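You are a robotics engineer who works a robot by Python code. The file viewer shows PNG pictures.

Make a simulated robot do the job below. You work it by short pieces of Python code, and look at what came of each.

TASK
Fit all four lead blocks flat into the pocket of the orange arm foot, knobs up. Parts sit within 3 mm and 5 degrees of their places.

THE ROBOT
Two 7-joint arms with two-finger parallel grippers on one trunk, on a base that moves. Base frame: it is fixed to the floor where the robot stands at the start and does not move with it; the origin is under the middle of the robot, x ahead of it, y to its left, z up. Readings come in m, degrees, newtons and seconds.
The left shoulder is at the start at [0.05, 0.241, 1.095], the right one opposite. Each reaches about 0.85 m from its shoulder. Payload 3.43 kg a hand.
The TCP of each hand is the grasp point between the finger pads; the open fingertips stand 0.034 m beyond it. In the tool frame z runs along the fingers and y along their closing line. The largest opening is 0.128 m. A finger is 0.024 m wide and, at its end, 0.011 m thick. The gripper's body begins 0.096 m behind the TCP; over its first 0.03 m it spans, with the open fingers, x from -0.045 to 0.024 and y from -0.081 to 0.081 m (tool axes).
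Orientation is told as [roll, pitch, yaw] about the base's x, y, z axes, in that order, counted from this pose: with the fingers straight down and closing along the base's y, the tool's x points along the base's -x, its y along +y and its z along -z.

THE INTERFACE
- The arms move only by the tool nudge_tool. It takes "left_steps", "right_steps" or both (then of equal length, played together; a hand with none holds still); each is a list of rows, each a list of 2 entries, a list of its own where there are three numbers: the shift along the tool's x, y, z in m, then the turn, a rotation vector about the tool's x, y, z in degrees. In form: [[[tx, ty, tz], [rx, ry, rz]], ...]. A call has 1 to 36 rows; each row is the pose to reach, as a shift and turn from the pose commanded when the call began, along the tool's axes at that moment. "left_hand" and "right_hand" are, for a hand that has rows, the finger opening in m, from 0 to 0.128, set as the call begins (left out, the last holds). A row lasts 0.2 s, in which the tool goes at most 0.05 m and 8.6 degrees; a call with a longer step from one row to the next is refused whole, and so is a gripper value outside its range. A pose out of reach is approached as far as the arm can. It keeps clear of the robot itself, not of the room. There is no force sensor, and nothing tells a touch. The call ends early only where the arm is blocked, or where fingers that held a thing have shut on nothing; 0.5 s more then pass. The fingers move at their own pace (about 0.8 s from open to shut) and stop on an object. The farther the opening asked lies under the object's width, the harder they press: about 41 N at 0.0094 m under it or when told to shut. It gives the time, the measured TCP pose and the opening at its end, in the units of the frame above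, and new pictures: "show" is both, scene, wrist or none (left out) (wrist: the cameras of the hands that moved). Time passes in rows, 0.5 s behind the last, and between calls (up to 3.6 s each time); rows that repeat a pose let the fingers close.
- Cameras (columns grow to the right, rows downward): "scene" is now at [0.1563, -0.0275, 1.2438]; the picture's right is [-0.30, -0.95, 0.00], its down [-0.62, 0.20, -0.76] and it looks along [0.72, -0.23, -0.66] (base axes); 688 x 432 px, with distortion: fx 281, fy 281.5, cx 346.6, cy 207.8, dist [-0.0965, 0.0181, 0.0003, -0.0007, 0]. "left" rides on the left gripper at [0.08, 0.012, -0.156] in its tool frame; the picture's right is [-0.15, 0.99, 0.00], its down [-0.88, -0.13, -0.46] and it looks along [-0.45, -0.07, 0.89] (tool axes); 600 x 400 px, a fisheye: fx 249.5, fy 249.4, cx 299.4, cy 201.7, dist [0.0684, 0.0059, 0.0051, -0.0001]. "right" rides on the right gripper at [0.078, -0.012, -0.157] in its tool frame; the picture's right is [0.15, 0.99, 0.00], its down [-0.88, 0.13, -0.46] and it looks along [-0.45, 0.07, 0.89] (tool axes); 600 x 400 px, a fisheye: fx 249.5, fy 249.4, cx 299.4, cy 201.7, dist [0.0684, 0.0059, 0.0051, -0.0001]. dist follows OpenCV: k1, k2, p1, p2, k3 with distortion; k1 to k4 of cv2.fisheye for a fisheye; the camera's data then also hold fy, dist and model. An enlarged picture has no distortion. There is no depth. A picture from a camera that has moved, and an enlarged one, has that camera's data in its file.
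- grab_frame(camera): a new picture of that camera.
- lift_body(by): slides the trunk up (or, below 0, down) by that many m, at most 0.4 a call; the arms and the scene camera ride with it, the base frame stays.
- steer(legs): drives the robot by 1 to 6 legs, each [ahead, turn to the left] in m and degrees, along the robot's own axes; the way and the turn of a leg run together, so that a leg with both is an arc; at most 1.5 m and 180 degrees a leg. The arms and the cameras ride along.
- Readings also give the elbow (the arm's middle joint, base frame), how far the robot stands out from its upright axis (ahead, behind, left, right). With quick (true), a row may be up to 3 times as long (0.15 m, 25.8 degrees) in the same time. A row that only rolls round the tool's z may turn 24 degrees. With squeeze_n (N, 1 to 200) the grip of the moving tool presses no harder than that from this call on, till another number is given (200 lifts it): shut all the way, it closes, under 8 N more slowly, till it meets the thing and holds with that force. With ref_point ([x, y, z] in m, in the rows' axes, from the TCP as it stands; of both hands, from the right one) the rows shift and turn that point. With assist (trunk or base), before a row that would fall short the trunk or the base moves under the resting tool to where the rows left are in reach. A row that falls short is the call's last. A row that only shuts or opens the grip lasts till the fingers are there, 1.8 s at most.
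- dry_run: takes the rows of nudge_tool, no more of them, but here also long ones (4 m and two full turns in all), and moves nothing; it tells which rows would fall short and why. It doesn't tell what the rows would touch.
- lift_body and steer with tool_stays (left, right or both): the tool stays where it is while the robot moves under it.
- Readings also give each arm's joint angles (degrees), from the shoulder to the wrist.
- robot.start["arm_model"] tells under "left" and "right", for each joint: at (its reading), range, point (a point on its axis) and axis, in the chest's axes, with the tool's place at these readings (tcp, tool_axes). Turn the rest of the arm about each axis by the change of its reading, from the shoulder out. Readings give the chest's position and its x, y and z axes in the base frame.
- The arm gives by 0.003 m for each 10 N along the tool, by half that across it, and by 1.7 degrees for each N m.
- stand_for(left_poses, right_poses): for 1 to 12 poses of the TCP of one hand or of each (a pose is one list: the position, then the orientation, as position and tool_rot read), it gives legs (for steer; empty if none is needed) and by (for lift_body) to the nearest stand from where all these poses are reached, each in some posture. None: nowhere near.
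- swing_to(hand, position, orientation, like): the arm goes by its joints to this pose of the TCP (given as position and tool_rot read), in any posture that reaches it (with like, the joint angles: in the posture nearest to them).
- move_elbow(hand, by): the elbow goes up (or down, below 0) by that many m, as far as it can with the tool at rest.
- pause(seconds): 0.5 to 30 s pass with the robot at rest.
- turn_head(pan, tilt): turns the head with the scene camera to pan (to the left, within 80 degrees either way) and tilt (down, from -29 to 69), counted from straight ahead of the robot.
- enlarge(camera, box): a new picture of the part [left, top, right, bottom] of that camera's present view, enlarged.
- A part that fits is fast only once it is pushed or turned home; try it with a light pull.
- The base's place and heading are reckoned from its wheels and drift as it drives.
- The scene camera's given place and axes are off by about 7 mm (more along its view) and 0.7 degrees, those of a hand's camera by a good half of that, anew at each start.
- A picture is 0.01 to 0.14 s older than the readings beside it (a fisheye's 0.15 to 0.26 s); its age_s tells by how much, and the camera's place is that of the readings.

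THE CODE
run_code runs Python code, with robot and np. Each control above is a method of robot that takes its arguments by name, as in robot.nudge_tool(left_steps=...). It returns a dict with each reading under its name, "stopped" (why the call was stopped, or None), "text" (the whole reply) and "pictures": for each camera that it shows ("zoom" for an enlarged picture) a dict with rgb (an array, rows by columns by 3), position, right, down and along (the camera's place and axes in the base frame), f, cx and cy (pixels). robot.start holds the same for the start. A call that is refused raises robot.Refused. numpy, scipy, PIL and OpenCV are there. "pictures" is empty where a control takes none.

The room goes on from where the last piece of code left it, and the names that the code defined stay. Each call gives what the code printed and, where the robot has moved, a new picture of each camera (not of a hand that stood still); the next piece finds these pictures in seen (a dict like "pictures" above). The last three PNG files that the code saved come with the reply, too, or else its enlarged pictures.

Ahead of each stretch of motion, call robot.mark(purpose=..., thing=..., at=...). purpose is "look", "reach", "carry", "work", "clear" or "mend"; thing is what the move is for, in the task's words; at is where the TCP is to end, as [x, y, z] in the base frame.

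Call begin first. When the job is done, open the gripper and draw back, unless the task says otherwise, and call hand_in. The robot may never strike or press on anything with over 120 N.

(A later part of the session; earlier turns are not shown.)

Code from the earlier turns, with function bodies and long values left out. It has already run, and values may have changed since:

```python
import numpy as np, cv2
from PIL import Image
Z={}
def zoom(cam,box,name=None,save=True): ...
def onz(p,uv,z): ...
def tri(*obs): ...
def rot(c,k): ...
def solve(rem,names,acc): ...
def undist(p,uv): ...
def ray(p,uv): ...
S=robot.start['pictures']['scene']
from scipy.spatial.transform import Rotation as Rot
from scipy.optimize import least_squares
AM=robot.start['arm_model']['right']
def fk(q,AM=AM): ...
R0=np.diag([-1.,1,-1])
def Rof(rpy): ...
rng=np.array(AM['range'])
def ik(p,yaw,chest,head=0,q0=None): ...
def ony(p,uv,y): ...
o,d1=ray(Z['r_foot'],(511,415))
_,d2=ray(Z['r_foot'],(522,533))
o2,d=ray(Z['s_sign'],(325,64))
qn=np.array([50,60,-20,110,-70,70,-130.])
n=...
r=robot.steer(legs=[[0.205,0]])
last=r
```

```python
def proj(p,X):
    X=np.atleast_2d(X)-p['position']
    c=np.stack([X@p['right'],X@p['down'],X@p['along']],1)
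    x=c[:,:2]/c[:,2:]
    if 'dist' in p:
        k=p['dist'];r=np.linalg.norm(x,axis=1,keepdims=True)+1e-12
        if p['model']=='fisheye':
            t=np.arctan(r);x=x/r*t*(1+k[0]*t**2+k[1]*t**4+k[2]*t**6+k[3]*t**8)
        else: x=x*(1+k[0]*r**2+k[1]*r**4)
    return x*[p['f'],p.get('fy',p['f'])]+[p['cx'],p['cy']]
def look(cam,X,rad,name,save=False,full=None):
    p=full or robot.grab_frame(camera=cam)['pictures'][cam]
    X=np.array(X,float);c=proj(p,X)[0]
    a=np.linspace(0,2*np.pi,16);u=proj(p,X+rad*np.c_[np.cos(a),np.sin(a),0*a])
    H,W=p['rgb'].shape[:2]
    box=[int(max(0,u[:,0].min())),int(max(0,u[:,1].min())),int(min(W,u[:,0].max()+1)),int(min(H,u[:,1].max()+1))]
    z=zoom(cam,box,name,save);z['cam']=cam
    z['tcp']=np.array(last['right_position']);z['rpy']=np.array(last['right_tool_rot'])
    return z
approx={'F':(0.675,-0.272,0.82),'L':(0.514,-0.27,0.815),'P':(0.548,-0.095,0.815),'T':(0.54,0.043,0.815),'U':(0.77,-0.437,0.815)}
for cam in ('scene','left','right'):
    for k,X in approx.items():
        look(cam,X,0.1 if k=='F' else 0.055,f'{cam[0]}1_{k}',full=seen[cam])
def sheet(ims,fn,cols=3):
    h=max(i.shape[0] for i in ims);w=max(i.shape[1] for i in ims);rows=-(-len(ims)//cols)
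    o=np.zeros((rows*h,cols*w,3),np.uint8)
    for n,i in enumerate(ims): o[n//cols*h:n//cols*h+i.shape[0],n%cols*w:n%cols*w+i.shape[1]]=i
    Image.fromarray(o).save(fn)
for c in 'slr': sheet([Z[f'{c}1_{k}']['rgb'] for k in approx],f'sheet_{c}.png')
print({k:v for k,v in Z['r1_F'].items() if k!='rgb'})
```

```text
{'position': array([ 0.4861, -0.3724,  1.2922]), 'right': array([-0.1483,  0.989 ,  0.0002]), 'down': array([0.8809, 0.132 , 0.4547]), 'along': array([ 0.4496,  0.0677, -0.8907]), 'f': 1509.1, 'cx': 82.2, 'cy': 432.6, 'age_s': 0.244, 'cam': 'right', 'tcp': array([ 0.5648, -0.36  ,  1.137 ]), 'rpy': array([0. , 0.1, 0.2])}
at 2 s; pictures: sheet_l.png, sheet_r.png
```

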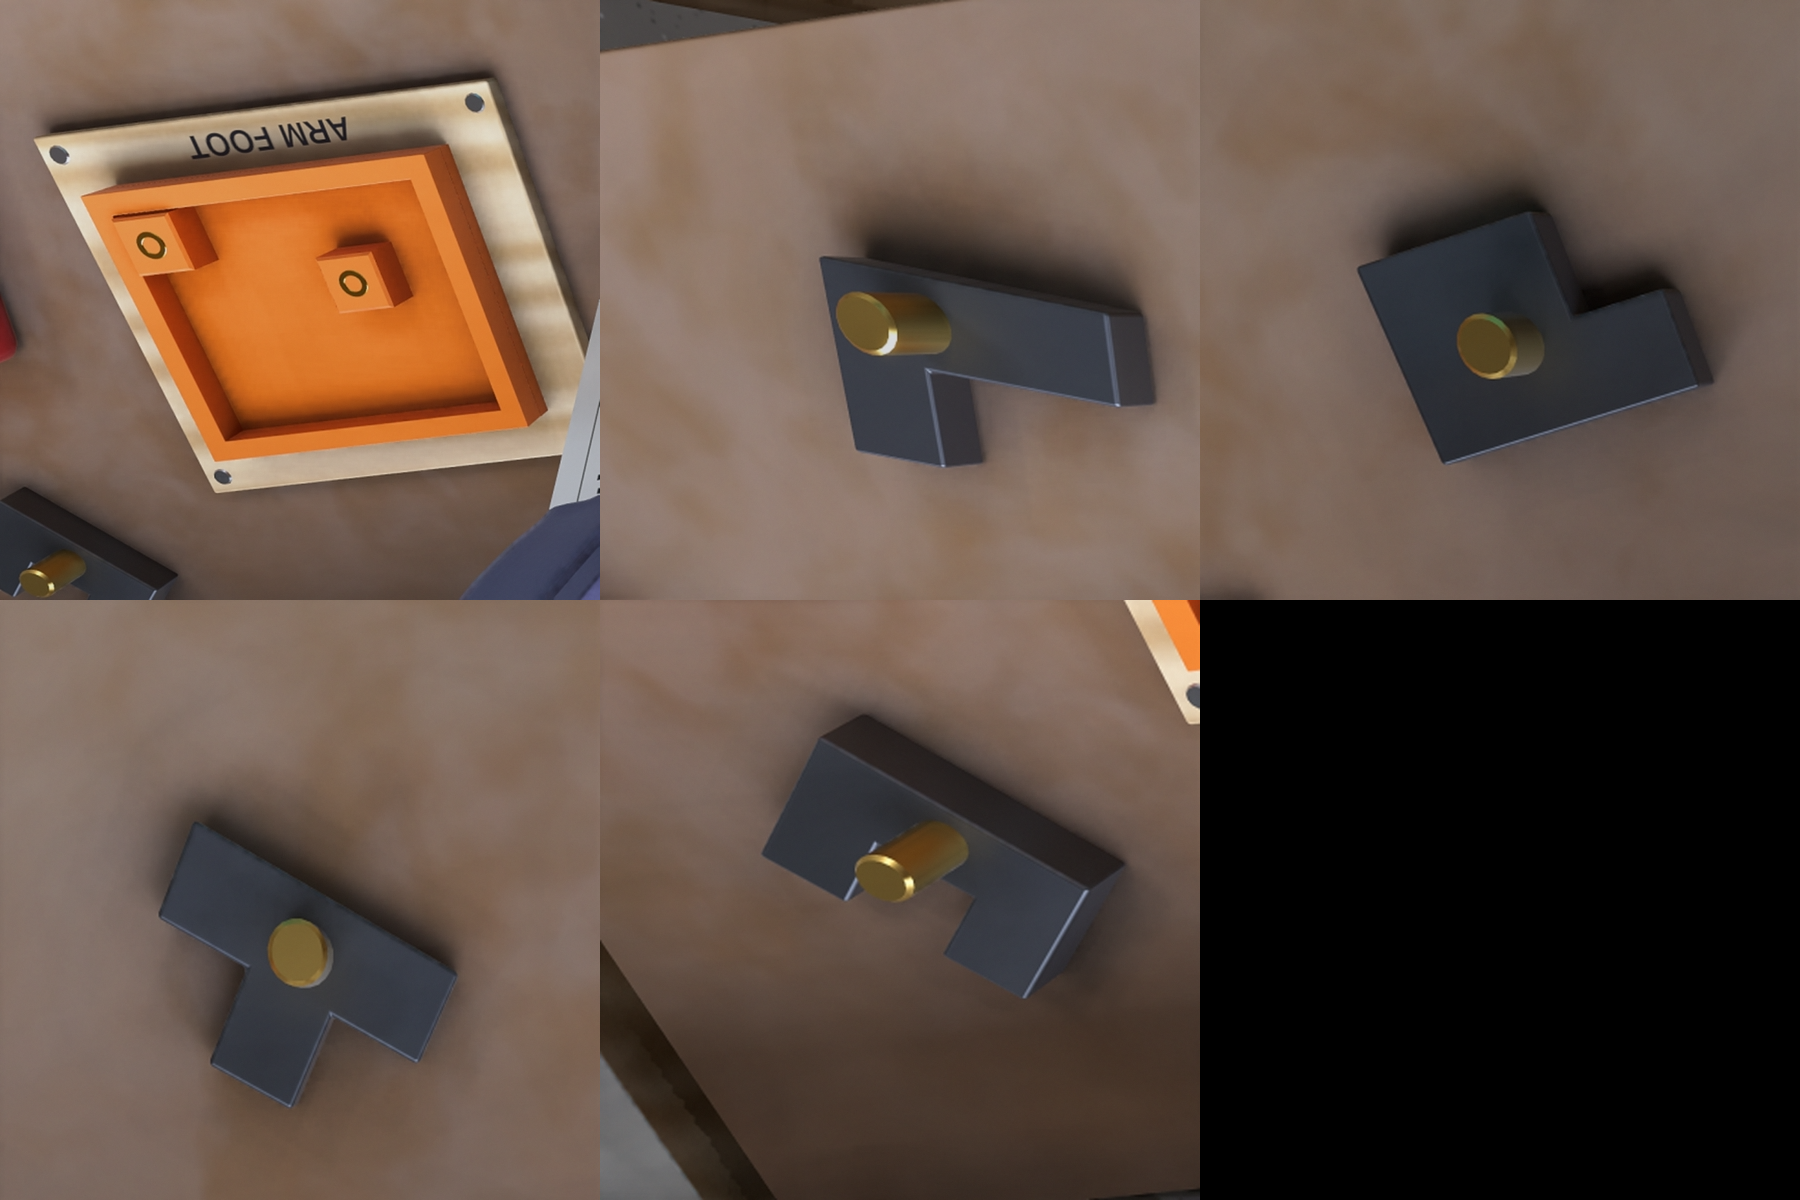

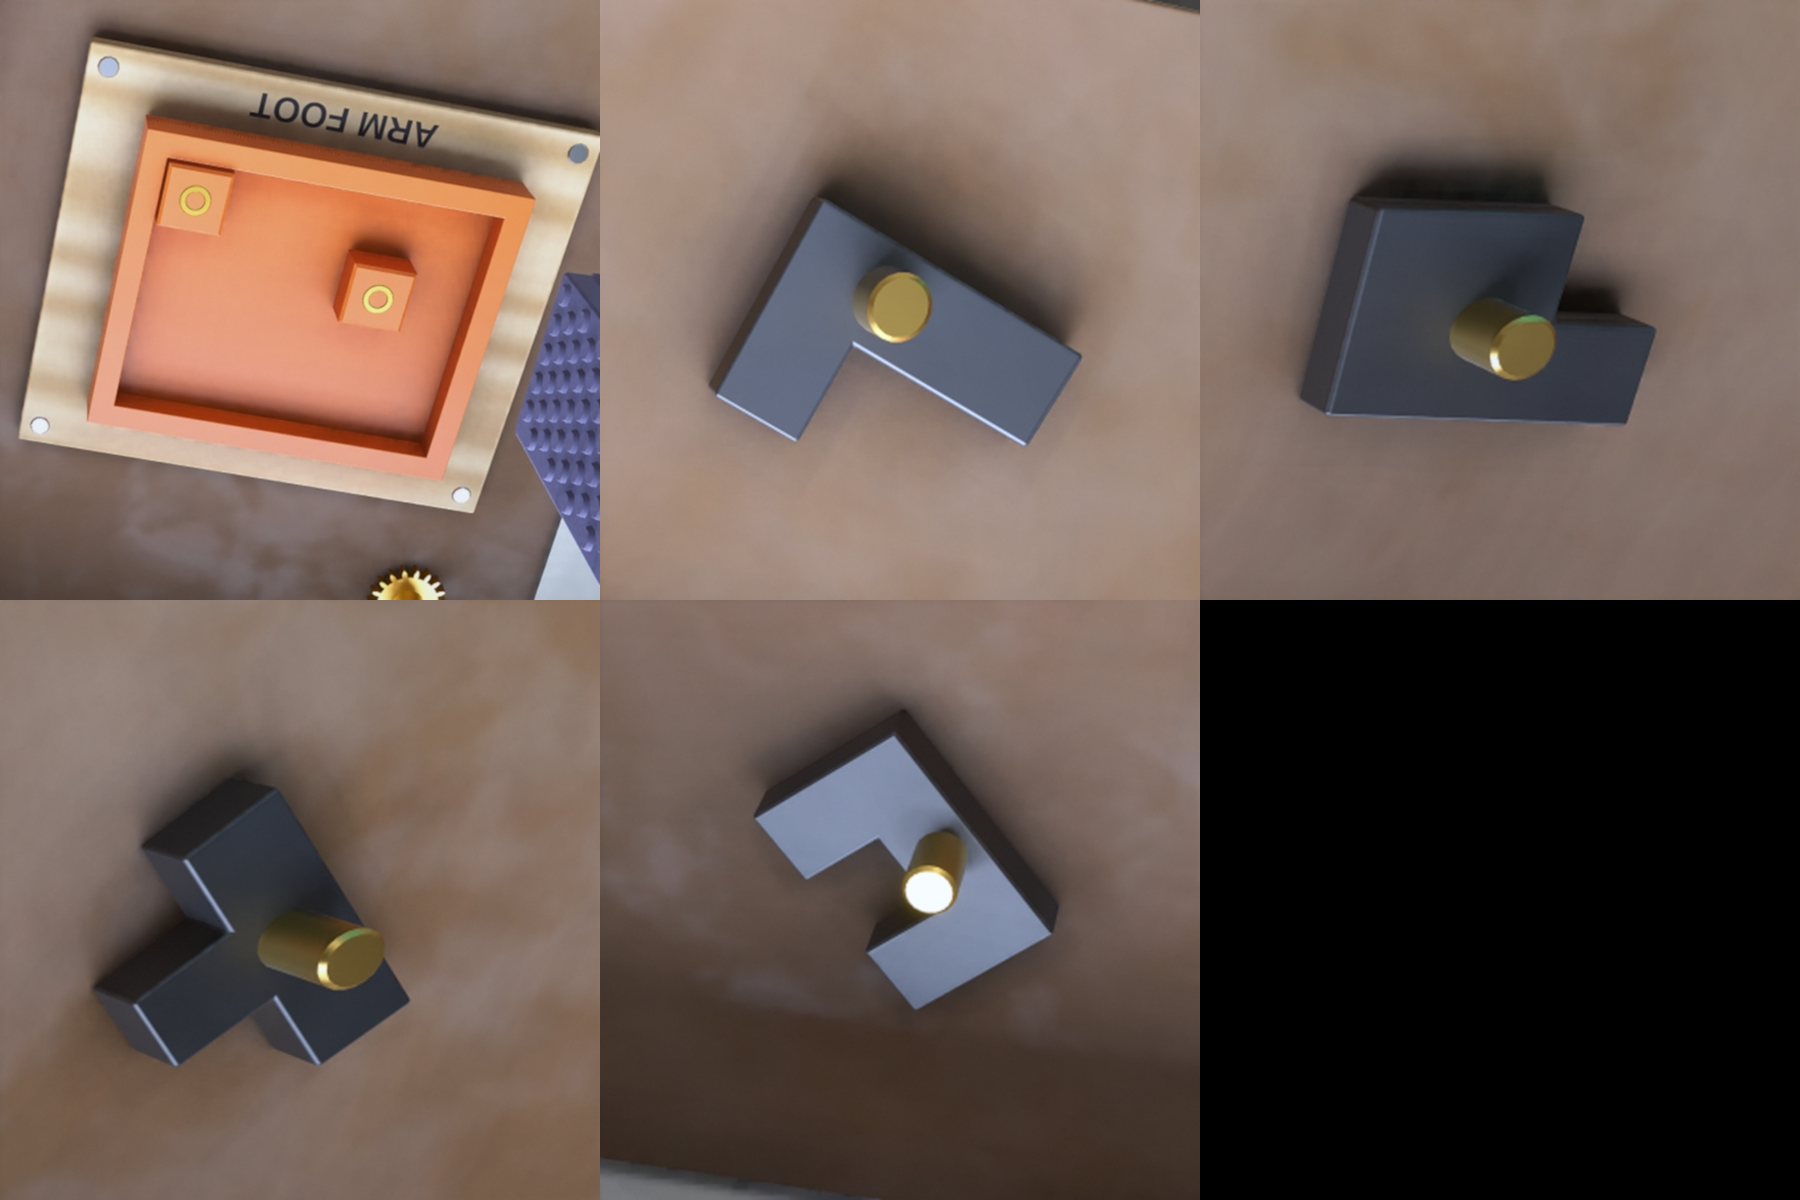

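View /workdir/runs/start0/sheet_s.png

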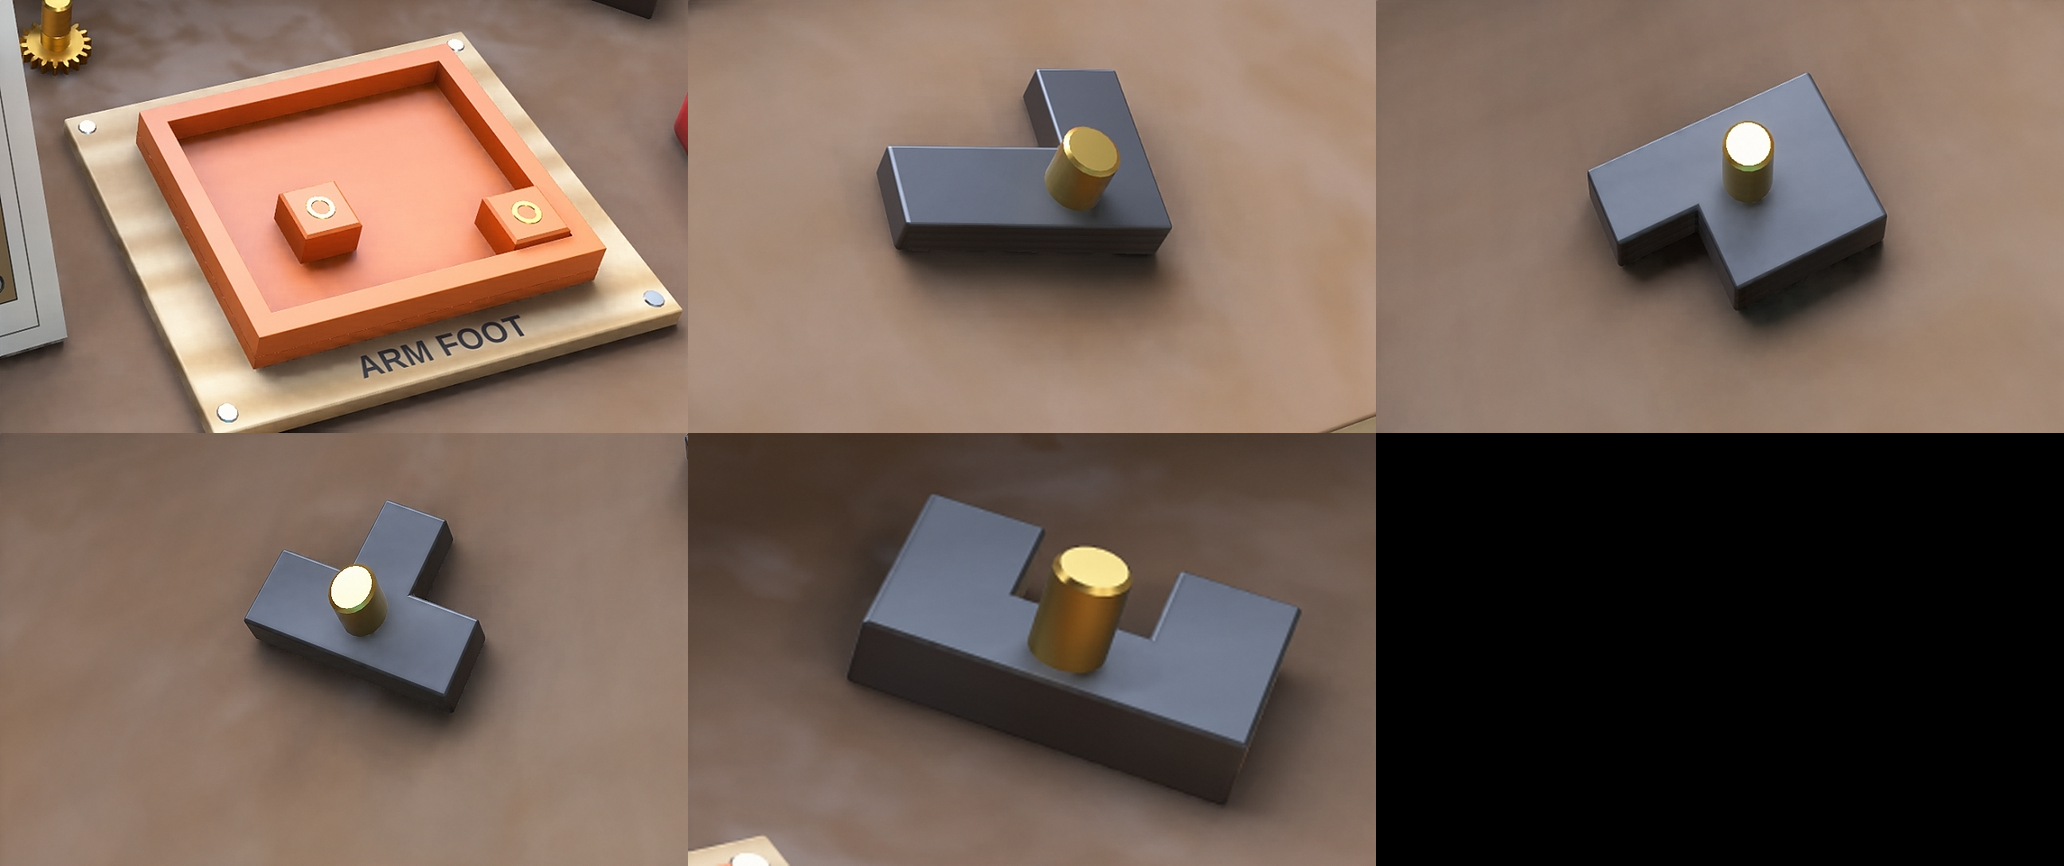

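```python
POLY={'L':[(0,0),(3,0),(3,2),(2,2),(2,1),(0,1)],'P':[(1,0),(3,0),(3,2),(0,2),(0,1),(1,1)],
'T':[(0,0),(3,0),(3,1),(2,1),(2,2),(1,2),(1,1),(0,1)],'U':[(0,0),(3,0),(3,2),(2,2),(2,1),(1,1),(1,2),(0,2)]}
INS={}
for k,P in POLY.items():
    P_=np.array(P,float)
    for n,v in enumerate(P):
        a=P_[n]-P_[n-1];b=P_[(n+1)%len(P)]-P_[n];a/=np.linalg.norm(a);b/=np.linalg.norm(b)
        INS[k,v]=np.array([-a[1],a[0]])+np.array([-b[1],b[0]])
OBS=[]
def add(img,view,obj,d,off=(0,0)):
    for f,uv in d.items(): OBS.append((img,view,obj,f,np.array(uv,float)-off))
for n in ['s_foot','s_L','s_P','s_T','s_U']: Z[n]['cam']='scene'
Z['r_foot']['cam']='right';Z['l_TP']['cam']='left';Z['l_L']['cam']='left'
add('s1_L','s1','L',{'00':(908,223),'30':(1172,227),'32':(1116,71),'22':(1037,69),'01':(888,146),'k':(1091,150)},(688,0))
add('s1_P','s1','P',{'10':(1736,287),'30':(1886,214),'32':(1809,73),'02':(1589,172),'01':(1619,242),'11':(1699,205),'k':(1748,143)},(1376,0))
add('s1_T','s1','T',{'00':(245,619),'30':(445,696),'31':(479,620),'21':(409,596),'22':(445,520),'12':(387,501),'01':(284,549),'k':(351,586)},(0,433))
add('s1_U','s1','U',{'00':(864,621),'30':(1246,743),'32':(1301,608),'22':(1182,572),'21':(1153,639),'11':(1012,595),'12':(1044,528),'02':(932,493),'k':(1093,567),'00b':(847,679),'30b':(1226,804)},(688,433))
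add('l1_L','l1','L',{'30':(820,257),'00':(1106,314),'01':(1118,405),'21':(929,371),'22':(943,466),'32':(856,450),'k':(862,322),'01b':(1155,403),'22b':(984,462)},(600,0))
add('l1_P','l1','P',{'30':(1357,268),'10':(1531,211),'11':(1574,317),'01':(1660,290),'02':(1698,385),'32':(1444,464),'k':(1485,346)},(1200,0))
add('l1_T','l1','T',{'30':(196,822),'00':(457,975),'01':(417,1062),'11':(331,1014),'12':(291,1107),'22':(210,1063),'21':(248,967),'31':(159,916),'k':(297,953)},(0,600))
add('l1_U','l1','U',{'30':(820,739),'00':(1087,890),'02':(1025,998),'12':(945,954),'22':(846,900),'32':(762,854),'k':(882,880),'00b':(1126,864),'30b':(865,714)},(600,600))
add('r1_L','r1','L',{'30':(823,199),'00':(1082,355),'01':(1026,445),'21':(853,343),'22':(796,441),'32':(717,394),'k':(900,306)},(600,0))
add('r1_P','r1','P',{'30':(1379,208),'10':(1584,214),'01':(1656,328),'02':(1626,424),'32':(1327,414),'k':(1524,347)},(1200,0))
add('r1_T','r1','T',{'30':(277,790),'00':(410,1000),'01':(319,1064),'11':(275,997),'12':(177,1065),'22':(135,1004),'21':(232,931),'31':(186,860),'k':(354,959)},(0,600))
add('r1_U','r1','U',{'30':(894,736),'00':(1051,934),'02':(916,1009),'12':(867,952),'21':(879,838),'22':(806,879),'32':(755,818),'k':(928,891)},(600,600))
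add('s1_F','s1','F',{'O00':(259,338),'O50':(606,249),'O54':(449,45),'O04':(139,111),'I00':(272,313),'I54':(438,61),'I04':(168,121),'I50':(572,236),'S00':(227,412),'S50':(654,298),'S54':(456,45),'S04':(87,126),'R11':(320,207),'R40':(527,212),'B54':(436,83)})
add('l1_F','l1','F',{'O00':(427,147),'O50':(81,196),'O54':(217,461),'O04':(528,427),'I00':(412,180),'I50':(112,216),'I54':(226,440),'I04':(501,409),'S00':(474,102),'S50':(59,154),'S54':(222,476),'R11':(353,283),'R40':(151,245),'B54':(241,430)})
add('r1_F','r1','F',{'O00':(535,199),'O50':(147,128),'O54':(88,420),'O04':(442,480),'I00':(504,219),'I50':(166,159),'I54':(116,404),'I04':(427,457),'S00':(578,153),'S50':(108,67),'S54':(39,425),'S04':(461,495),'R11':(378,299),'R40':(195,200),'B04':(421,441)})
add('s_foot','s0','F',{'O00':(214,299),'O50':(553,232),'O54':(436,78),'O04':(127,131),'I00':(228,281),'I54':(424,92),'I04':(153,139),'S00':(184,370),'S50':(602,284),'S54':(452,90),'S04':(81,155),'R11':(287,202),'R40':(483,204)})
add('r_foot','r0','F',{'S00':(464,339),'S50':(151,290),'R11':(332,434),'R40':(209,379),'O00':(433,376),'O50':(175,338)})
add('r_foot','r0','L',{'01':(411,208),'00':(435,174),'30':(312,114),'32':(266,189),'22':(304,207),'k':(346,171)})
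add('s_L','s0','L',{'01':(189,189),'00':(197,255),'30':(499,256),'32':(467,121),'22':(377,121),'k':(404,161)})
add('s_T','s0','T',{'00':(174,236),'01':(231,163),'12':(380,110),'22':(463,131),'21':(409,208),'31':(503,235),'30':(454,308),'k':(323,167)})
add('l_TP','l0','T',{'00':(512,286),'01':(493,319),'12':(431,338),'22':(395,321),'21':(414,283),'31':(372,261),'30':(390,226),'k':(439,292)})
add('l_L','l0','L',{'01':(379,212),'00':(378,181),'30':(267,166),'32':(274,228),'22':(307,233),'k':(288,197)})
add('s_U','s0','U',{'00':(193,206),'02':(247,145),'21':(359,212),'22':(383,182),'32':(448,198),'30':(401,262),'k':(317,164)})
# parameters: name -> (value, prior mean, prior sigma)
PAR={}
def par(n,v,s): PAR[n]=[np.array(v,float).ravel().copy(),np.array(v,float).ravel().copy(),np.ones(np.size(v))*s]
par('c',.022,.003);par('g',.001,.002);par('zt',.815,.05);par('hb',.014,.01);par('hk',.02,.01)
for k,v,kk in [('L',(.512,-.272,-108),(.041,.015)),('P',(.548,-.096,-82),(.037,.024)),('T',(.54,.043,-124),(.033,.016)),('U',(.77,-.437,-137),(.033,.014))]:
    par('p'+k,v,[.1,.1,30]);par('k'+k,kk,.02)
par('pF',(.675,-.272,-91),[.1,.1,30]);par('zr',.825,.05);par('e',.0005,.003);par('w',.008,.005);par('hp',.002,.005);par('dp',.012,.01);par('S',(.08,.068,-.016),.02)
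par('cam_scene',np.zeros(6),[.005,.005,.008,.5,.5,.5]);par('cam_left',np.zeros(6),[.003,.003,.004,.3,.3,.3]);par('cam_right',np.zeros(6),[.003,.003,.004,.3,.3,.3])
par('stand0',np.zeros(3),[.003,.002,.2])
def R2(a): a=np.radians(a);return np.array([[np.cos(a),-np.sin(a)],[np.sin(a),np.cos(a)]])
def local(V,obj,f):
    if f=='k': return np.array([0,0,V['hk'][0]])
    v=(int(f[0]),int(f[1]));xy=np.array(v)*V['c']+INS[obj,v]*V['g']-V['k'+obj]
    return np.r_[xy,-V['hb'][0] if f.endswith('b') else 0]
def feat(V,obj,f):
    c=V['c'][0]
    if obj=='F':
        i,j=int(f[1]),int(f[2]);s=np.sign([i-2.5,j-2]);b=np.array([i-2.5,j-2])*c;z=V['zr'][0]
        if f[0]=='I': b=b+s*V['e']
        elif f[0]=='B': b=b+s*V['e'];z-=V['dp'][0]
        elif f[0]=='O': b=b+s*(V['e']+V['w'])
        elif f[0]=='S': b=s*V['S'][:2];z+=V['S'][2]
        elif f[0]=='R': b=b+c/2;z+=V['hp'][0]
        return np.r_[V['pF'][:2]+R2(V['pF'][2])@b,z]
    l=local(V,obj[0],f);p=V['p'+obj]
    z=V['zt'][0] if len(p)==3 else p[3]
    return np.r_[p[:2]+R2(p[2])@l[:2],z+l[2]]
def campose(V,p,view=None):
    R=np.stack([p['right'],p['down'],p['along']],1);t=np.array(p['position'])
    for d in [V['cam_'+p['cam']]]+([V['v_'+view]] if view and 'v_'+view in V else []):
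        t=t+R@d[:3];R=R@Rot.from_rotvec(np.radians(d[3:])).as_matrix()
    if view and view[1:]=='0':
        Rz=np.eye(3);Rz[:2,:2]=R2(V['stand0'][2]);R=Rz@R;t=Rz@t+np.r_[V['stand0'][:2],0]
    q=dict(p);q.update(position=t,right=R[:,0],down=R[:,1],along=R[:,2]);return q
def getV(): return {k:v[0] for k,v in PAR.items()}
def BA(show=True):
    for o in OBS:
        if 'v_'+o[1] not in PAR: par('v_'+o[1],np.zeros(6),[.0004]*3+[.07]*3)
    names=list(PAR);idx=np.cumsum([0]+[len(PAR[n][0]) for n in names])
    x0,m,s=[np.concatenate([PAR[n][i] for n in names]) for i in range(3)]
    def un(x): return {n:x[idx[i]:idx[i+1]] for i,n in enumerate(names)}
    def f(y):
        V=un(m+y*s);C={};res=[]
        for img,view,obj,ft,uv in OBS:
            if img not in C: C[img]=campose(V,Z[img],view)
            res.append((proj(C[img],feat(V,obj,ft))[0]-uv)/1.0)
        return np.r_[np.concatenate(res),y]
    r=least_squares(f,(x0-m)/s,method='lm');V=un(m+r.x*s)
    sd=un(np.sqrt(np.diag(np.linalg.inv(r.jac.T@r.jac)))*s)
    for n in names:
        PAR[n][0]=V[n]
        if show: print(n,V[n],'+-',sd[n])
    e=r.fun[:2*len(OBS)].reshape(-1,2);print('rms',np.sqrt((e**2).mean()))
    for o,a in zip(OBS,e):
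        if np.linalg.norm(a)>3: print(o[:4],a)
    return V
V=BA()
```

```text
c [0.0221] +- [0.0002]
g [0.001] +- [0.]
zt [0.812] +- [0.0043]
hb [0.0135] +- [0.0002]
hk [0.0183] +- [0.0002]
pL [   0.51     -0.2737 -108.9776] +- [0.0023 0.0023 0.1936]
kL [0.0441 0.0109] +- [0.0004 0.0001]
pP [  0.5495  -0.0983 -83.1516] +- [0.0022 0.002  0.2009]
kP [0.0378 0.0243] +- [0.0003 0.0002]
pT [   0.5433    0.0419 -125.6221] +- [0.0023 0.0024 0.1948]
kT [0.0332 0.0133] +- [0.0003 0.0001]
pU [   0.7567   -0.4292 -139.2029] +- [0.0031 0.0032 0.1966]
kU [0.0331 0.011 ] +- [0.0003 0.0002]
pF [  0.6676  -0.272  -91.7387] +- [0.0026 0.0023 0.1815]
zr [0.8232] +- [0.0042]
e [0.0002] +- [0.0001]
w [0.0081] +- [0.0001]
hp [0.0034] +- [0.0002]
dp [0.0105] +- [0.0004]
S [ 0.0783  0.0653 -0.0166] +- [0.0006 0.0005 0.0002]
cam_scene [ 0.      0.0072  0.0062  0.0516 -0.3196  0.6968] +- [0.0021 0.0024 0.0027 0.0635 0.148  0.1288]
cam_left [-0.0005  0.0039 -0.0066  0.1887  0.1462  0.1626] +- [0.0025 0.0021 0.0027 0.0766 0.1113 0.1653]
cam_right [ 0.0006 -0.0017  0.0035 -0.1524 -0.1196 -0.2623] +- [0.0027 0.0022 0.0027 0.1091 0.1046 0.1637]
stand0 [ 0.0007 -0.0009 -0.0855] +- [0.0016 0.0009 0.0612]
v_s1 [-0.     -0.0003  0.0001  0.0261 -0.0058  0.0193] +- [0.0004 0.0004 0.0003 0.0532 0.0562 0.0564]
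v_l1 [ 0.0002  0.     -0.0005  0.0151 -0.0144 -0.0427] +- [0.0004 0.0004 0.0004 0.0589 0.0574 0.0586]
v_r1 [-0.0002 -0.0001 -0.0001 -0.0178 -0.0609  0.0034] +- [0.0004 0.0004 0.0004 0.0579 0.058  0.0624]
v_s0 [ 0.      0.0003 -0.0001 -0.0251 -0.0004 -0.0057] +- [0.0004 0.0004 0.0003 0.0532 0.0562 0.0565]
v_r0 [ 0.0002  0.      0.0001  0.0095  0.0544 -0.0177] +- [0.0004 0.0004 0.0004 0.0582 0.0586 0.0634]
v_l0 [-0.0002  0.      0.0004 -0.0048  0.0224  0.0515] +- [0.0004 0.0004 0.0004 0.0597 0.0581 0.0591]
rms 0.8961290206745596
('l1_L', 'l1', 'L', '21') [-2.1866 -3.0334]
('l1_F', 'l1', 'F', 'O00') [-2.9619  6.5394]
at 2 s; pictures: none, as the robot has not moved
```

```python
OBS=[o for o in OBS if not (o[0]=='l1_F' and o[3]=='O00') and not (o[0]=='l1_L' and o[3]=='21')]
a=zoom('right',[180,135,250,205],'tipA',False);b=zoom('right',[345,160,415,230],'tipB',False)
Rt=Rof(last['right_tool_rot']);t=np.array(last['right_position'])
ims=[]
for p,s in((a,-1),(b,1)):
    p['cam']='right';im=p['rgb'].copy()
    X=np.array([[.012,s*.064,.034],[-.012,s*.064,.034]])@Rt.T+t
    u=proj(campose(V,p),X);u0=proj(p,X);print(u,u0)
    for q in u: cv2.circle(im,tuple(int(x) for x in q),3,(255,0,0),-1)
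    for q in u0: cv2.circle(im,tuple(int(x) for x in q),3,(0,255,0),-1)
    ims.append(im)
sheet(ims,'tips.png',2)
def rel(p,rpy,r=None):
    r=r or last
    Rc=Rof(r['right_tool_rot']);t=np.array(r['right_position'])
    return [(Rc.T@(np.array(p)-t)).tolist(),np.degrees(Rot.from_matrix(Rc.T@Rof(rpy)).as_rotvec()).tolist()]
way=[((0.51,-0.274,0.89),0),((0.51,-0.274,0.849),0),((0.635,-0.26,0.89),17),((0.635,-0.26,0.864),17),((0.55,-0.098,0.9),-60),((0.55,-0.098,0.849),-60),((0.685,-0.237,0.89),21),((0.685,-0.237,0.864),21),((0.56,-0.15,0.9),30),((0.543,0.042,0.9),40),((0.543,0.042,0.849),40),((0.56,-0.15,0.9),10),((0.656,-0.296,0.89),-16),((0.757,-0.429,0.9),-16),((0.757,-0.429,0.849),-16),((0.7,-0.295,0.89),-149)]
print(robot.dry_run(right_steps=[rel(p,[0,0,y]) for p,y in way]))
```

```text
[[377.0585 236.3062]
 [376.3655 449.0617]] [[388.4947 232.8817]
 [387.701  442.6372]]
[[276.0447 201.8366]
 [210.8185 402.9783]] [[266.0963 190.3183]
 [203.321  389.026 ]]
{'stopped': None, 'text': 'right hand would fall short: row 5, 6, 7, 10, 11, 12 (row 5: joint 1, 2 at its end (1 is at the shoulder); short by 0.005 m and 2.0 degrees; another posture of the arm reaches the last pose; with assist the robot looks for a place from which the rows are in reach)', 'right hand would fall short': 'row 5, 6, 7, 10, 11, 12 (row 5: joint 1, 2 at its end (1 is at the shoulder); short by 0.005 m and 2.0 degrees; another posture of the arm reaches the last pose; with assist the robot looks for a place from which the rows are in reach)', 'pictures': {}}
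at 2 s; pictures: scene, tips.png
```

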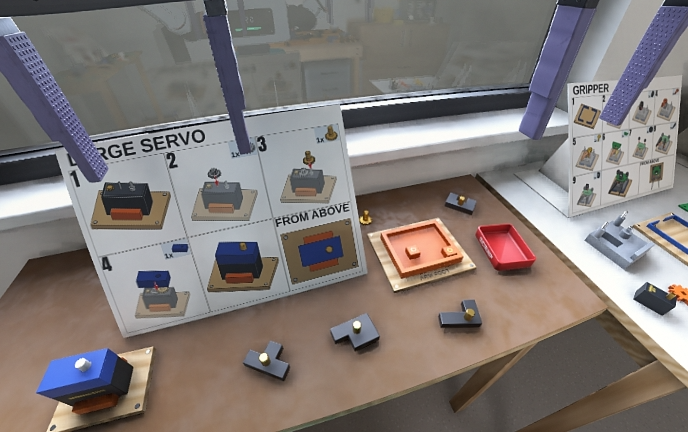

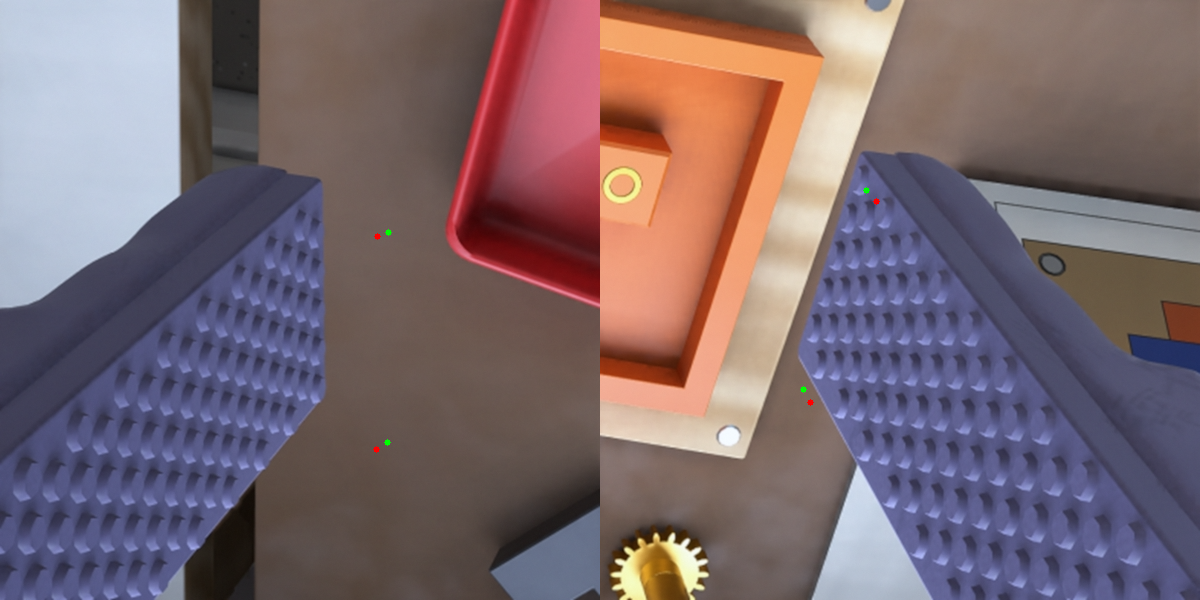

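```python
chest=np.array(last['chest position']);q0=np.array(last['right_joint angles'])
def ik2(p,yaw,q1,qi):
    pc=np.array(p)-chest;Rt=Rof([0,0,yaw])
    def f(q):
        t,R,_=fk(q);return np.r_[(t-pc)*1000,Rot.from_matrix(R@Rt.T).as_rotvec()*300,q[0]-q1]
    r=least_squares(f,qi,bounds=(rng[:,0],rng[:,1]));return r.x,r.cost
for q1 in (30,50,70,90):
    q,c=ik2((0.51,-0.274,0.92),-5,q1,np.array([q1,60,-q1,135,-80,90,-115.]))
    print(q.round(1),round(c,3),fk(q)[2][3]+chest)
    for s in np.linspace(0,1,7):
        t,R,pp=fk(q0+(q-q0)*s);print('   ',t+chest,Rot.from_matrix(R@R0).as_euler('xyz',degrees=True).round(0),pp[3]+chest)
```

```text
[  47.2   64.9  -28.6  137.9  -85.9  115.  -110.4] 223.646 [ 0.3709 -0.5182  1.0136]
    [ 0.5638 -0.3613  1.1372] [-0.  0. -0.] [ 0.3047 -0.484   1.2842]
    [ 0.5341 -0.4068  1.0942] [  0.   2. -10.] [ 0.2748 -0.516   1.2404]
    [ 0.5118 -0.4224  1.0429] [  1.   4. -16.] [ 0.2608 -0.5383  1.1879]
    [ 0.5005 -0.4109  0.9928] [  2.   6. -17.] [ 0.2649 -0.5499  1.1327]
    [ 0.4989 -0.3782  0.9522] [  2.   6. -16.] [ 0.2866 -0.5504  1.0814]
    [ 0.5027 -0.3318  0.9255] [  2.   4. -11.] [ 0.3235 -0.5396  1.0401]
    [ 0.5069 -0.2792  0.9135] [ 1. -1. -5.] [ 0.3709 -0.5182  1.0136]
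[  53.9   64.4  -35.2  136.9  -84.6  115.  -108.6] 11.406 [ 0.3825 -0.5161  1.0242]
    [ 0.5638 -0.3613  1.1372] [-0.  0. -0.] [ 0.3047 -0.484   1.2842]
    [ 0.5328 -0.4087  1.0951] [  1.   2. -11.] [ 0.2721 -0.5164  1.2401]
    [ 0.5102 -0.424   1.0434] [  2.   4. -17.] [ 0.2577 -0.5388  1.1865]
    [ 0.5    -0.4104  0.9932] [  3.   7. -19.] [ 0.2637 -0.5502  1.1308]
    [ 0.5    -0.375   0.9535] [  3.   7. -17.] [ 0.2892 -0.5501  1.0809]
    [ 0.505  -0.3269  0.9287] [  2.   5. -12.] [ 0.3308 -0.5385  1.0437]
    [ 0.5094 -0.275   0.9185] [ 0. -0. -5.] [ 0.3825 -0.5161  1.0242]
[  70.    69.8  -53.5  136.6  -81.7  107.  -109.1] 0.0 [ 0.3751 -0.5269  1.0654]
    [ 0.5638 -0.3613  1.1372] [-0.  0. -0.] [ 0.3047 -0.484   1.2842]
    [ 0.533  -0.4116  1.0974] [  1.   1. -12.] [ 0.2656 -0.5145  1.2441]
    [ 0.5115 -0.4269  1.0457] [  3.   3. -19.] [ 0.2475 -0.5365  1.1933]
    [ 0.5035 -0.4103  0.995 ] [  5.   5. -21.] [ 0.2529 -0.5489  1.1412]
    [ 0.5051 -0.3711  0.9556] [  5.   6. -18.] [ 0.28   -0.5513  1.0976]
    [ 0.5092 -0.3214  0.9314] [  4.   4. -12.] [ 0.3235 -0.5437  1.0706]
    [ 0.51  -0.274  0.92 ] [ 0.  0. -5.] [ 0.3751 -0.5269  1.0654]
[  90.    72.9  -75.6  136.6  -79.4   99.9 -110.3] 0.0 [ 0.366  -0.5321  1.1009]
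    [ 0.5638 -0.3613  1.1372] [-0.  0. -0.] [ 0.3047 -0.484   1.2842]
    [ 0.5317 -0.4166  1.0988] [  2.  -0. -13.] [ 0.2572 -0.5138  1.2458]
    [ 0.5109 -0.4315  1.0452] [  5.   2. -21.] [ 0.2353 -0.5355  1.1943]
    [ 0.5061 -0.4098  0.9928] [  8.   5. -22.] [ 0.2414 -0.5483  1.1428]
    [ 0.5103 -0.3643  0.9542] [  8.   6. -19.] [ 0.2719 -0.5517  1.1045]
    [ 0.5132 -0.3131  0.9317] [  6.   4. -12.] [ 0.3176 -0.546   1.0891]
    [ 0.51  -0.274  0.92 ] [ 0. -0. -5.] [ 0.366  -0.5321  1.1009]
at 2 s; pictures: none, as the robot has not moved
```

```python
robot.mark(purpose='reach',thing='L-shaped lead block',at=[0.51,-0.274,0.849])
last=robot.swing_to(hand='right',position=[0.509,-0.274,0.915],orientation=[0,0,-12],like=[85,72,-70,136.6,-80,101,-103])
print(last['text'])
```

```text
time_s: 5.8
left_position: [0.6418, 0.0675, 1.13]
left_tool_rot: [0.0, 0.0, 0.3]
left_finger_gap: 0.1282
left_joint angles: [118.8, 17.3, -80.5, 77.3, -65.3, 112.4, -112.6]
left_elbow: [0.5194, 0.3145, 1.2425]
right_position: [0.5087, -0.2739, 0.9152]
right_tool_rot: [0.2, 0.2, -11.9]
right_finger_gap: 0.128
right_joint angles: [87.2, 73.2, -73.5, 136.9, -80.2, 99.9, -103.6]
right_elbow: [0.3651, -0.5336, 1.0971]
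trunk travel left (down, up): [-0.267, 0.134]
robot x, y, heading: [0.2018, -0.001, -0.0]
stands out: [0.48, 0.28, 0.381, 0.595]
chest position: [0.2065, -0.0003, 1.0962]
chest axes: [[1.0, 0.0012, 0.0], [-0.0012, 1.0, 0.0], [0.0, 0.0, 1.0]]
head pan, tilt: [-17.7, 40.9]
at 6 s; pictures: scene, right
```

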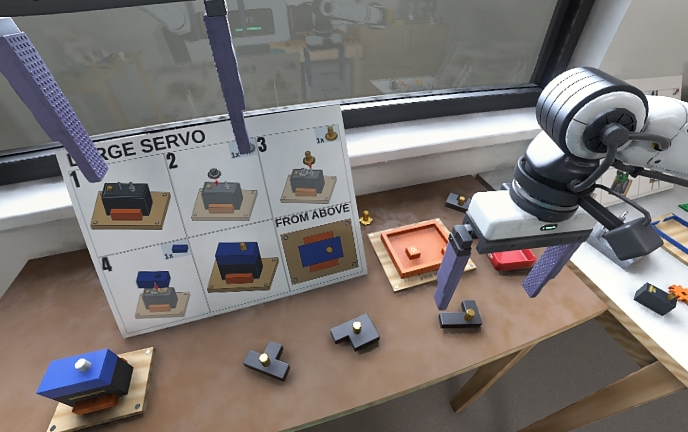

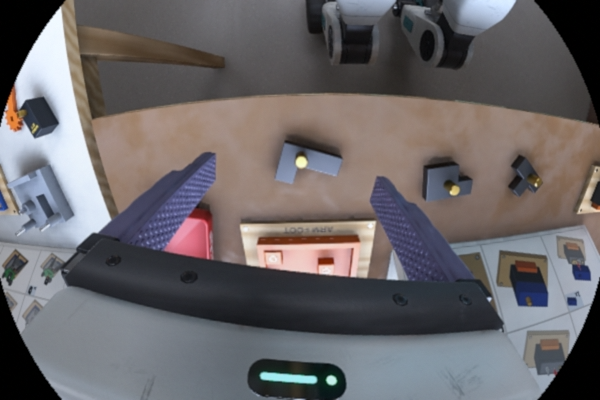

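```python
full=dict(seen)
for k in 'LPT': look('right',np.r_[V['p'+k][:2],0.812],0.055,'r2_'+k,full=full['right'])
look('right',(0.64,-0.272,0.82),0.1,'r2_F',full=full['right'])
zoom('scene',[415,270,495,335],'s2_A',False)['cam']='scene'
zoom('scene',[500,260,570,310],'s2_B',False)['cam']='scene'
sheet([Z['r2_'+k]['rgb'] for k in 'LPTF'],'a.png',2)
sheet([Z['s2_A']['rgb'],Z['s2_B']['rgb']],'b.png',2)
POSE={'2':(np.array(last['right_position']),Rof(last['right_tool_rot']))}
```

```text
at 6 s; pictures: a.png, b.png
```

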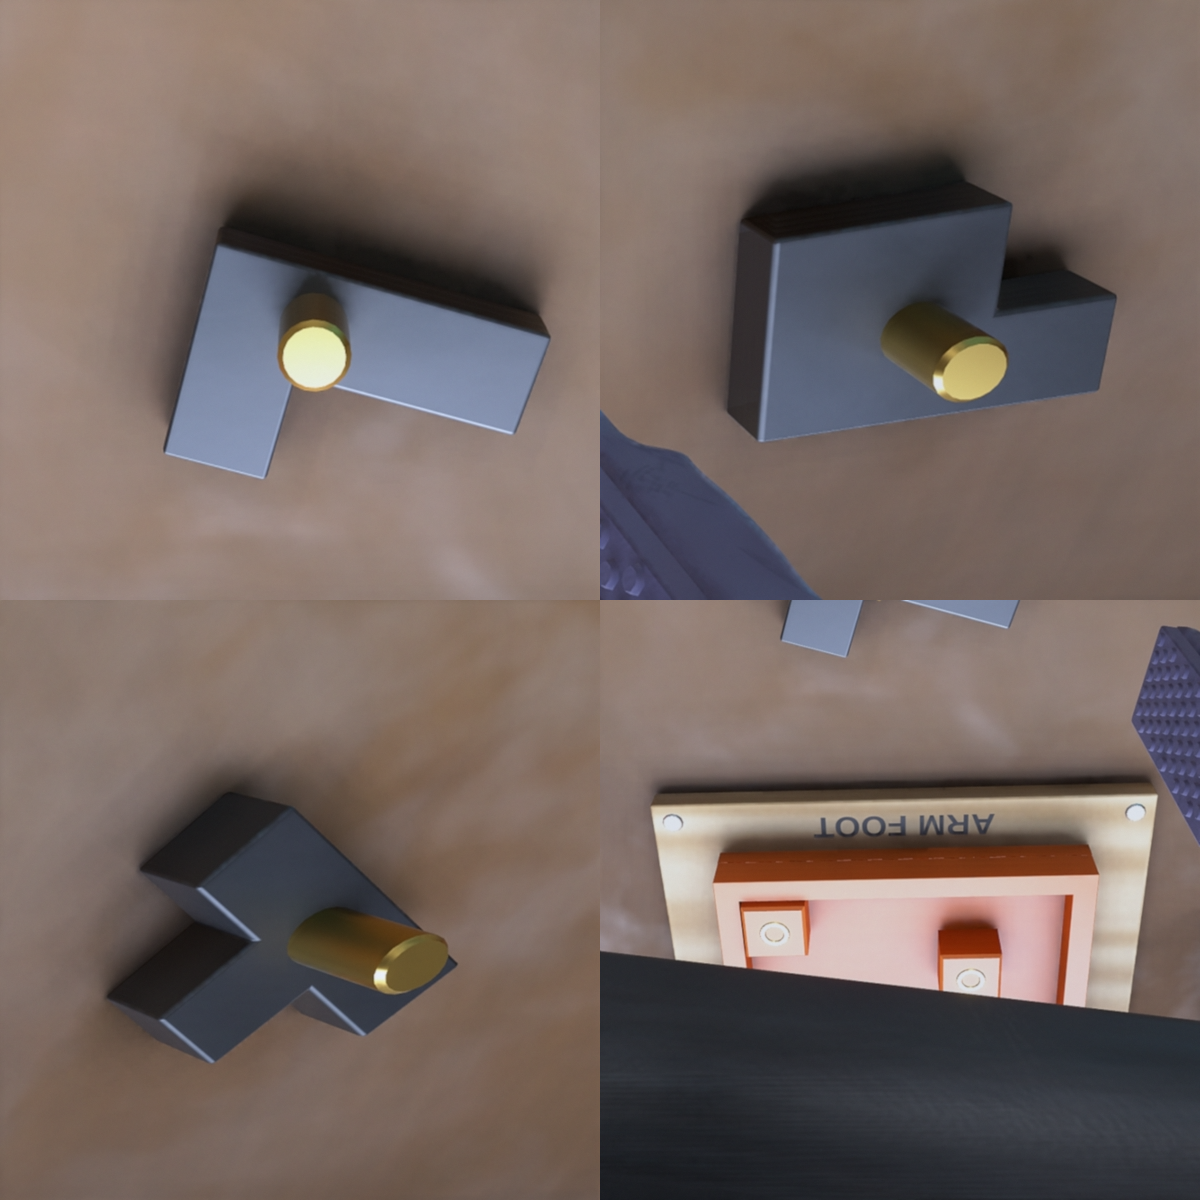

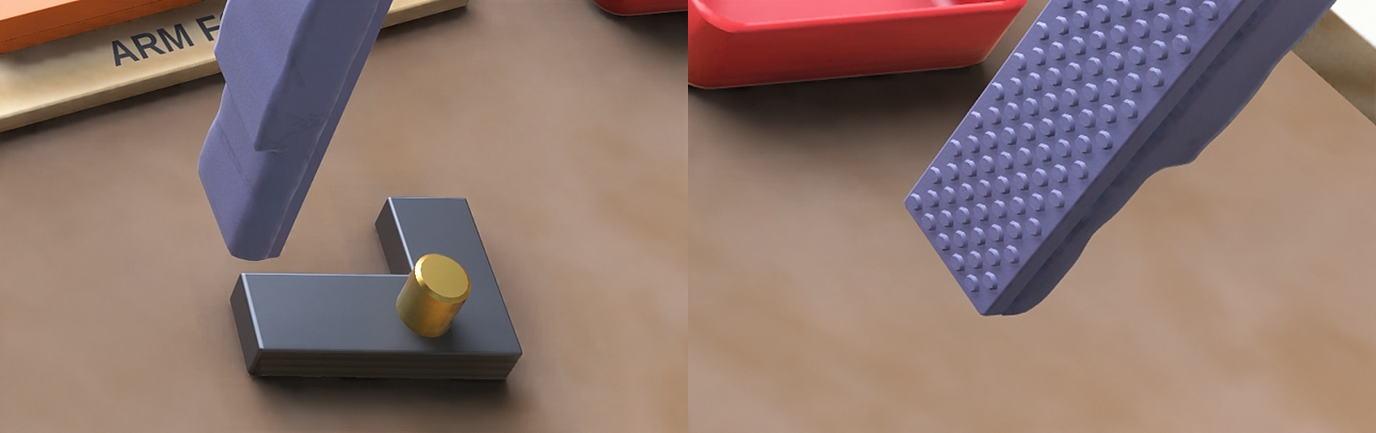

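```python
add('r2_L','r2','L',{'30':(217,243),'00':(550,336),'01':(514,434),'22':(265,478),'32':(164,452),'k':(314,356)})
add('r2_P','r2','P',{'30':(776,241),'10':(1012,203),'11':(998,315),'01':(1117,294),'02':(1099,390),'32':(760,441),'k':(974,371)},(600,0))
add('r2_T','r2','T',{'30':(292,807),'00':(458,964),'01':(364,1036),'11':(311,988),'12':(213,1062),'22':(162,1019),'21':(256,940),'31':(199,887),'k':(416,963)},(0,600))
add('r2_F','r2','F',{'O00':(1099,874),'O50':(714,883),'I00':(1073,894),'I50':(741,902),'S00':(1135,812),'S50':(673,823),'R11':(970,979),'R40':(774,933)},(600,600))
add('s2_A','s2','L',{'01':(241,273),'00':(261,349),'30':(522,353),'32':(466,198),'22':(388,197),'k':(442,276)})
POSE['1']=(Z['r1_F']['tcp'],Rof(Z['r1_F']['rpy']))
GAP={'1':.128,'2':.128}
par('tip',(0,.012,.001,.034),[.001,.0005,.002,.0005])
_feat=feat
def feat(V,obj,f):
    if obj[0]=='G':
        t,R=POSE[obj[1:]];a=V['tip'];sx,sy=[1 if ch=='+' else -1 for ch in f]
        return t+R@np.array([a[0]+sx*a[1],sy*(GAP[obj[1:]]/2+a[2]),a[3]])
    return _feat(V,obj,f)
V=BA(False);print({k:V[k] for k in ['c','zt','pL','pF','cam_right']})
add('tipA','r1','G1',{'+-':(322,179),'--':(324,398)});add('tipB','r1','G1',{'++':(263,152),'-+':(199,357)})
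add('s2_B','s2','G2',{'--':(904,203),'+-':(982,315)},(688,0));add('s2_A','s2','G2',{'++':(279,257)})
V=BA()
```

```text
rms 0.7945814165350663
('r2_P', 'r2', 'P', '11') [-2.6688 -1.7276]
{'c': array([0.022]), 'zt': array([0.8125]), 'pL': array([   0.5142,   -0.2712, -108.9103]), 'pF': array([  0.6713,  -0.2693, -91.6666]), 'cam_right': array([ 0.0019,  0.0029,  0.007 , -0.0624, -0.0623, -0.338 ])}
c [0.022] +- [0.]
g [0.001] +- [0.]
zt [0.8126] +- [0.0006]
hb [0.0134] +- [0.0001]
hk [0.0181] +- [0.0001]
pL [   0.5134   -0.2697 -109.0257] +- [0.0008 0.0002 0.0783]
kL [0.0439 0.0109] +- [0.0001 0.0001]
pP [  0.5527  -0.0952 -83.2031] +- [0.0008 0.0005 0.0912]
kP [0.0376 0.0242] +- [0.0001 0.0001]
pT [   0.5465    0.044  -125.7024] +- [0.0008 0.0007 0.0843]
kT [0.033  0.0131] +- [0.0001 0.0001]
pU [   0.7584   -0.4244 -139.2121] +- [0.0008 0.0003 0.0951]
kU [0.0329 0.011 ] +- [0.0001 0.0002]
pF [  0.67    -0.2682 -91.7701] +- [0.0008 0.0003 0.0581]
zr [0.8237] +- [0.0006]
e [0.0001] +- [0.0001]
w [0.0079] +- [0.0001]
hp [0.0032] +- [0.0002]
dp [0.0106] +- [0.0004]
S [ 0.0778  0.0649 -0.0166] +- [0.0001 0.0001 0.0002]
cam_scene [-0.004   0.0062  0.0099  0.0508 -0.2639  0.7338] +- [0.0007 0.0009 0.0012 0.0584 0.069  0.0578]
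cam_left [ 0.0022  0.0052 -0.0027  0.1775  0.0626  0.1686] +- [0.0009 0.001  0.0012 0.0752 0.0831 0.0734]
cam_right [ 0.0037  0.0035  0.0076  0.15   -0.1205 -0.2582] +- [0.0003 0.0009 0.0009 0.0645 0.0592 0.0606]
stand0 [ 0.0019 -0.0007 -0.0734] +- [0.0006 0.0006 0.0586]
v_s1 [-0.     -0.0002  0.0002 -0.0016 -0.0127 -0.0065] +- [0.0003 0.0003 0.0003 0.0477 0.0489 0.0511]
v_l1 [ 0.0003 -0.     -0.0004  0.0283 -0.0103 -0.0546] +- [0.0004 0.0004 0.0004 0.0586 0.0568 0.0581]
v_r1 [ 0.0007  0.0002  0.      0.0114 -0.0636  0.0021] +- [0.0003 0.0003 0.0003 0.0526 0.0482 0.0475]
v_s0 [ 0.0001  0.0003  0.0001 -0.048   0.0003 -0.0237] +- [0.0004 0.0003 0.0003 0.0488 0.0527 0.0542]
v_r0 [ 0.0003  0.0001 -0.     -0.015   0.1013 -0.002 ] +- [0.0004 0.0004 0.0004 0.0551 0.0557 0.0625]
v_l0 [-0.0003  0.0001  0.0004 -0.0186  0.0137  0.0638] +- [0.0004 0.0004 0.0004 0.0594 0.0577 0.0588]
tip [0.0007 0.0118 0.0007 0.034 ] +- [0.0009 0.0001 0.0002 0.0005]
v_r2 [-0.001  -0.0002  0.0001  0.0118 -0.0443 -0.0141] +- [0.0003 0.0003 0.0003 0.0573 0.0491 0.0478]
v_s2 [-0.0002 -0.0001 -0.0003  0.0506  0.0072  0.0446] +- [0.0004 0.0004 0.0004 0.0539 0.0529 0.0579]
rms 0.812274448695577
('r2_P', 'r2', 'P', '11') [-2.6434 -1.7372]
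at 6 s; pictures: none, as the robot has not moved
```

```python
CMD=[np.array([0.509,-0.274,0.915]),np.array([0,0,-12.])]
def send(poses,hand=None,dry=False,**kw):
    global last
    Rc=Rof(CMD[1]);t=CMD[0]
    rows=[[(Rc.T@(np.array(p[:3])-t)).tolist(),np.degrees(Rot.from_matrix(Rc.T@Rof(p[3:])).as_rotvec()).tolist()] for p in poses]
    if dry: return robot.dry_run(right_steps=rows)['text']
    if hand is not None: kw['right_hand']=hand
    last=robot.nudge_tool(right_steps=rows,**kw)
    CMD[0]=np.array(poses[-1][:3],float);CMD[1]=np.array(poses[-1][3:],float)
    print(len(rows),'rows; stopped:',last['stopped'],'cmd',CMD[0],CMD[1],'got',last['right_position'],last['right_tool_rot'],'gap',last['right_finger_gap'],'q',last['right_joint angles'],'chest',last['chest position'],'t',last['time_s'])
    return last
def P6(p,yaw,rp=(0,0)): return np.r_[p,rp,yaw].astype(float)
def bez(ctrl,v=0.04,w=8.0,nmin=2,ease=0.5):
    # Bezier path from the commanded pose through control poses, eased at both ends
    C=np.array([np.r_[CMD[0],CMD[1]]]+list(ctrl))
    from scipy.special import comb
    n=len(C)-1
    def B(s): s=np.asarray(s)[:,None];return (comb(n,np.arange(n+1))*s**np.arange(n+1)*(1-s)**(n-np.arange(n+1)))@C
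    return resample(B(np.linspace(0,1,400)),v,w,nmin,ease)
def resample(D,v=0.04,w=8.0,nmin=2,ease=0.5):
    d=np.diff(D,axis=0);cost=np.r_[0,np.cumsum(np.maximum(np.linalg.norm(d[:,:3],axis=1)/v,np.linalg.norm(d[:,3:],axis=1)/w)+1e-9)]
    for N in range(nmin,80):
        k=np.arange(N);sp=np.minimum(1,ease*np.minimum(k+0.8,N-k-0.3))
        if sp.sum()>=cost[-1]: break
    s=np.cumsum(sp)/sp.sum()*cost[-1]
    return np.stack([np.interp(s,cost,D[:,i]) for i in range(6)],1)
ZG=0.8126+0.034+0.003
g=np.array([0.5136,-0.2700,ZG])
robot.mark(purpose='reach',thing='L-shaped lead block',at=g.tolist())
send(bez([P6(g+[0,0,.04],-12),P6(g,-12)],v=0.02),hand=0.036)
def snap(n):
    global full
    full={c:robot.grab_frame(camera=c)['pictures'][c] for c in ('scene','right','left')}
    POSE[n]=(np.array(last['right_position']),Rof(last['right_tool_rot']));GAP[n]=last['right_finger_gap']
snap('3')
for c in full: look(c,(g[0],g[1],0.815),0.055,c[0]+'3_L',full=full[c])
sheet([Z[c+'3_L']['rgb'] for c in 'rsl'],'a.png')
```

```text
5 rows; stopped: None cmd [ 0.5136 -0.27    0.8496] [  0.   0. -12.] got [0.5147, -0.2699, 0.8496] [-0.1, -0.1, -11.8] gap 0.0359 q [77.8, 72.7, -79.2, 137.5, -93.2, 92.2, -103.7] chest [0.2065, -0.0004, 1.0962] t 7.1
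at 7 s; pictures: scene, right
```

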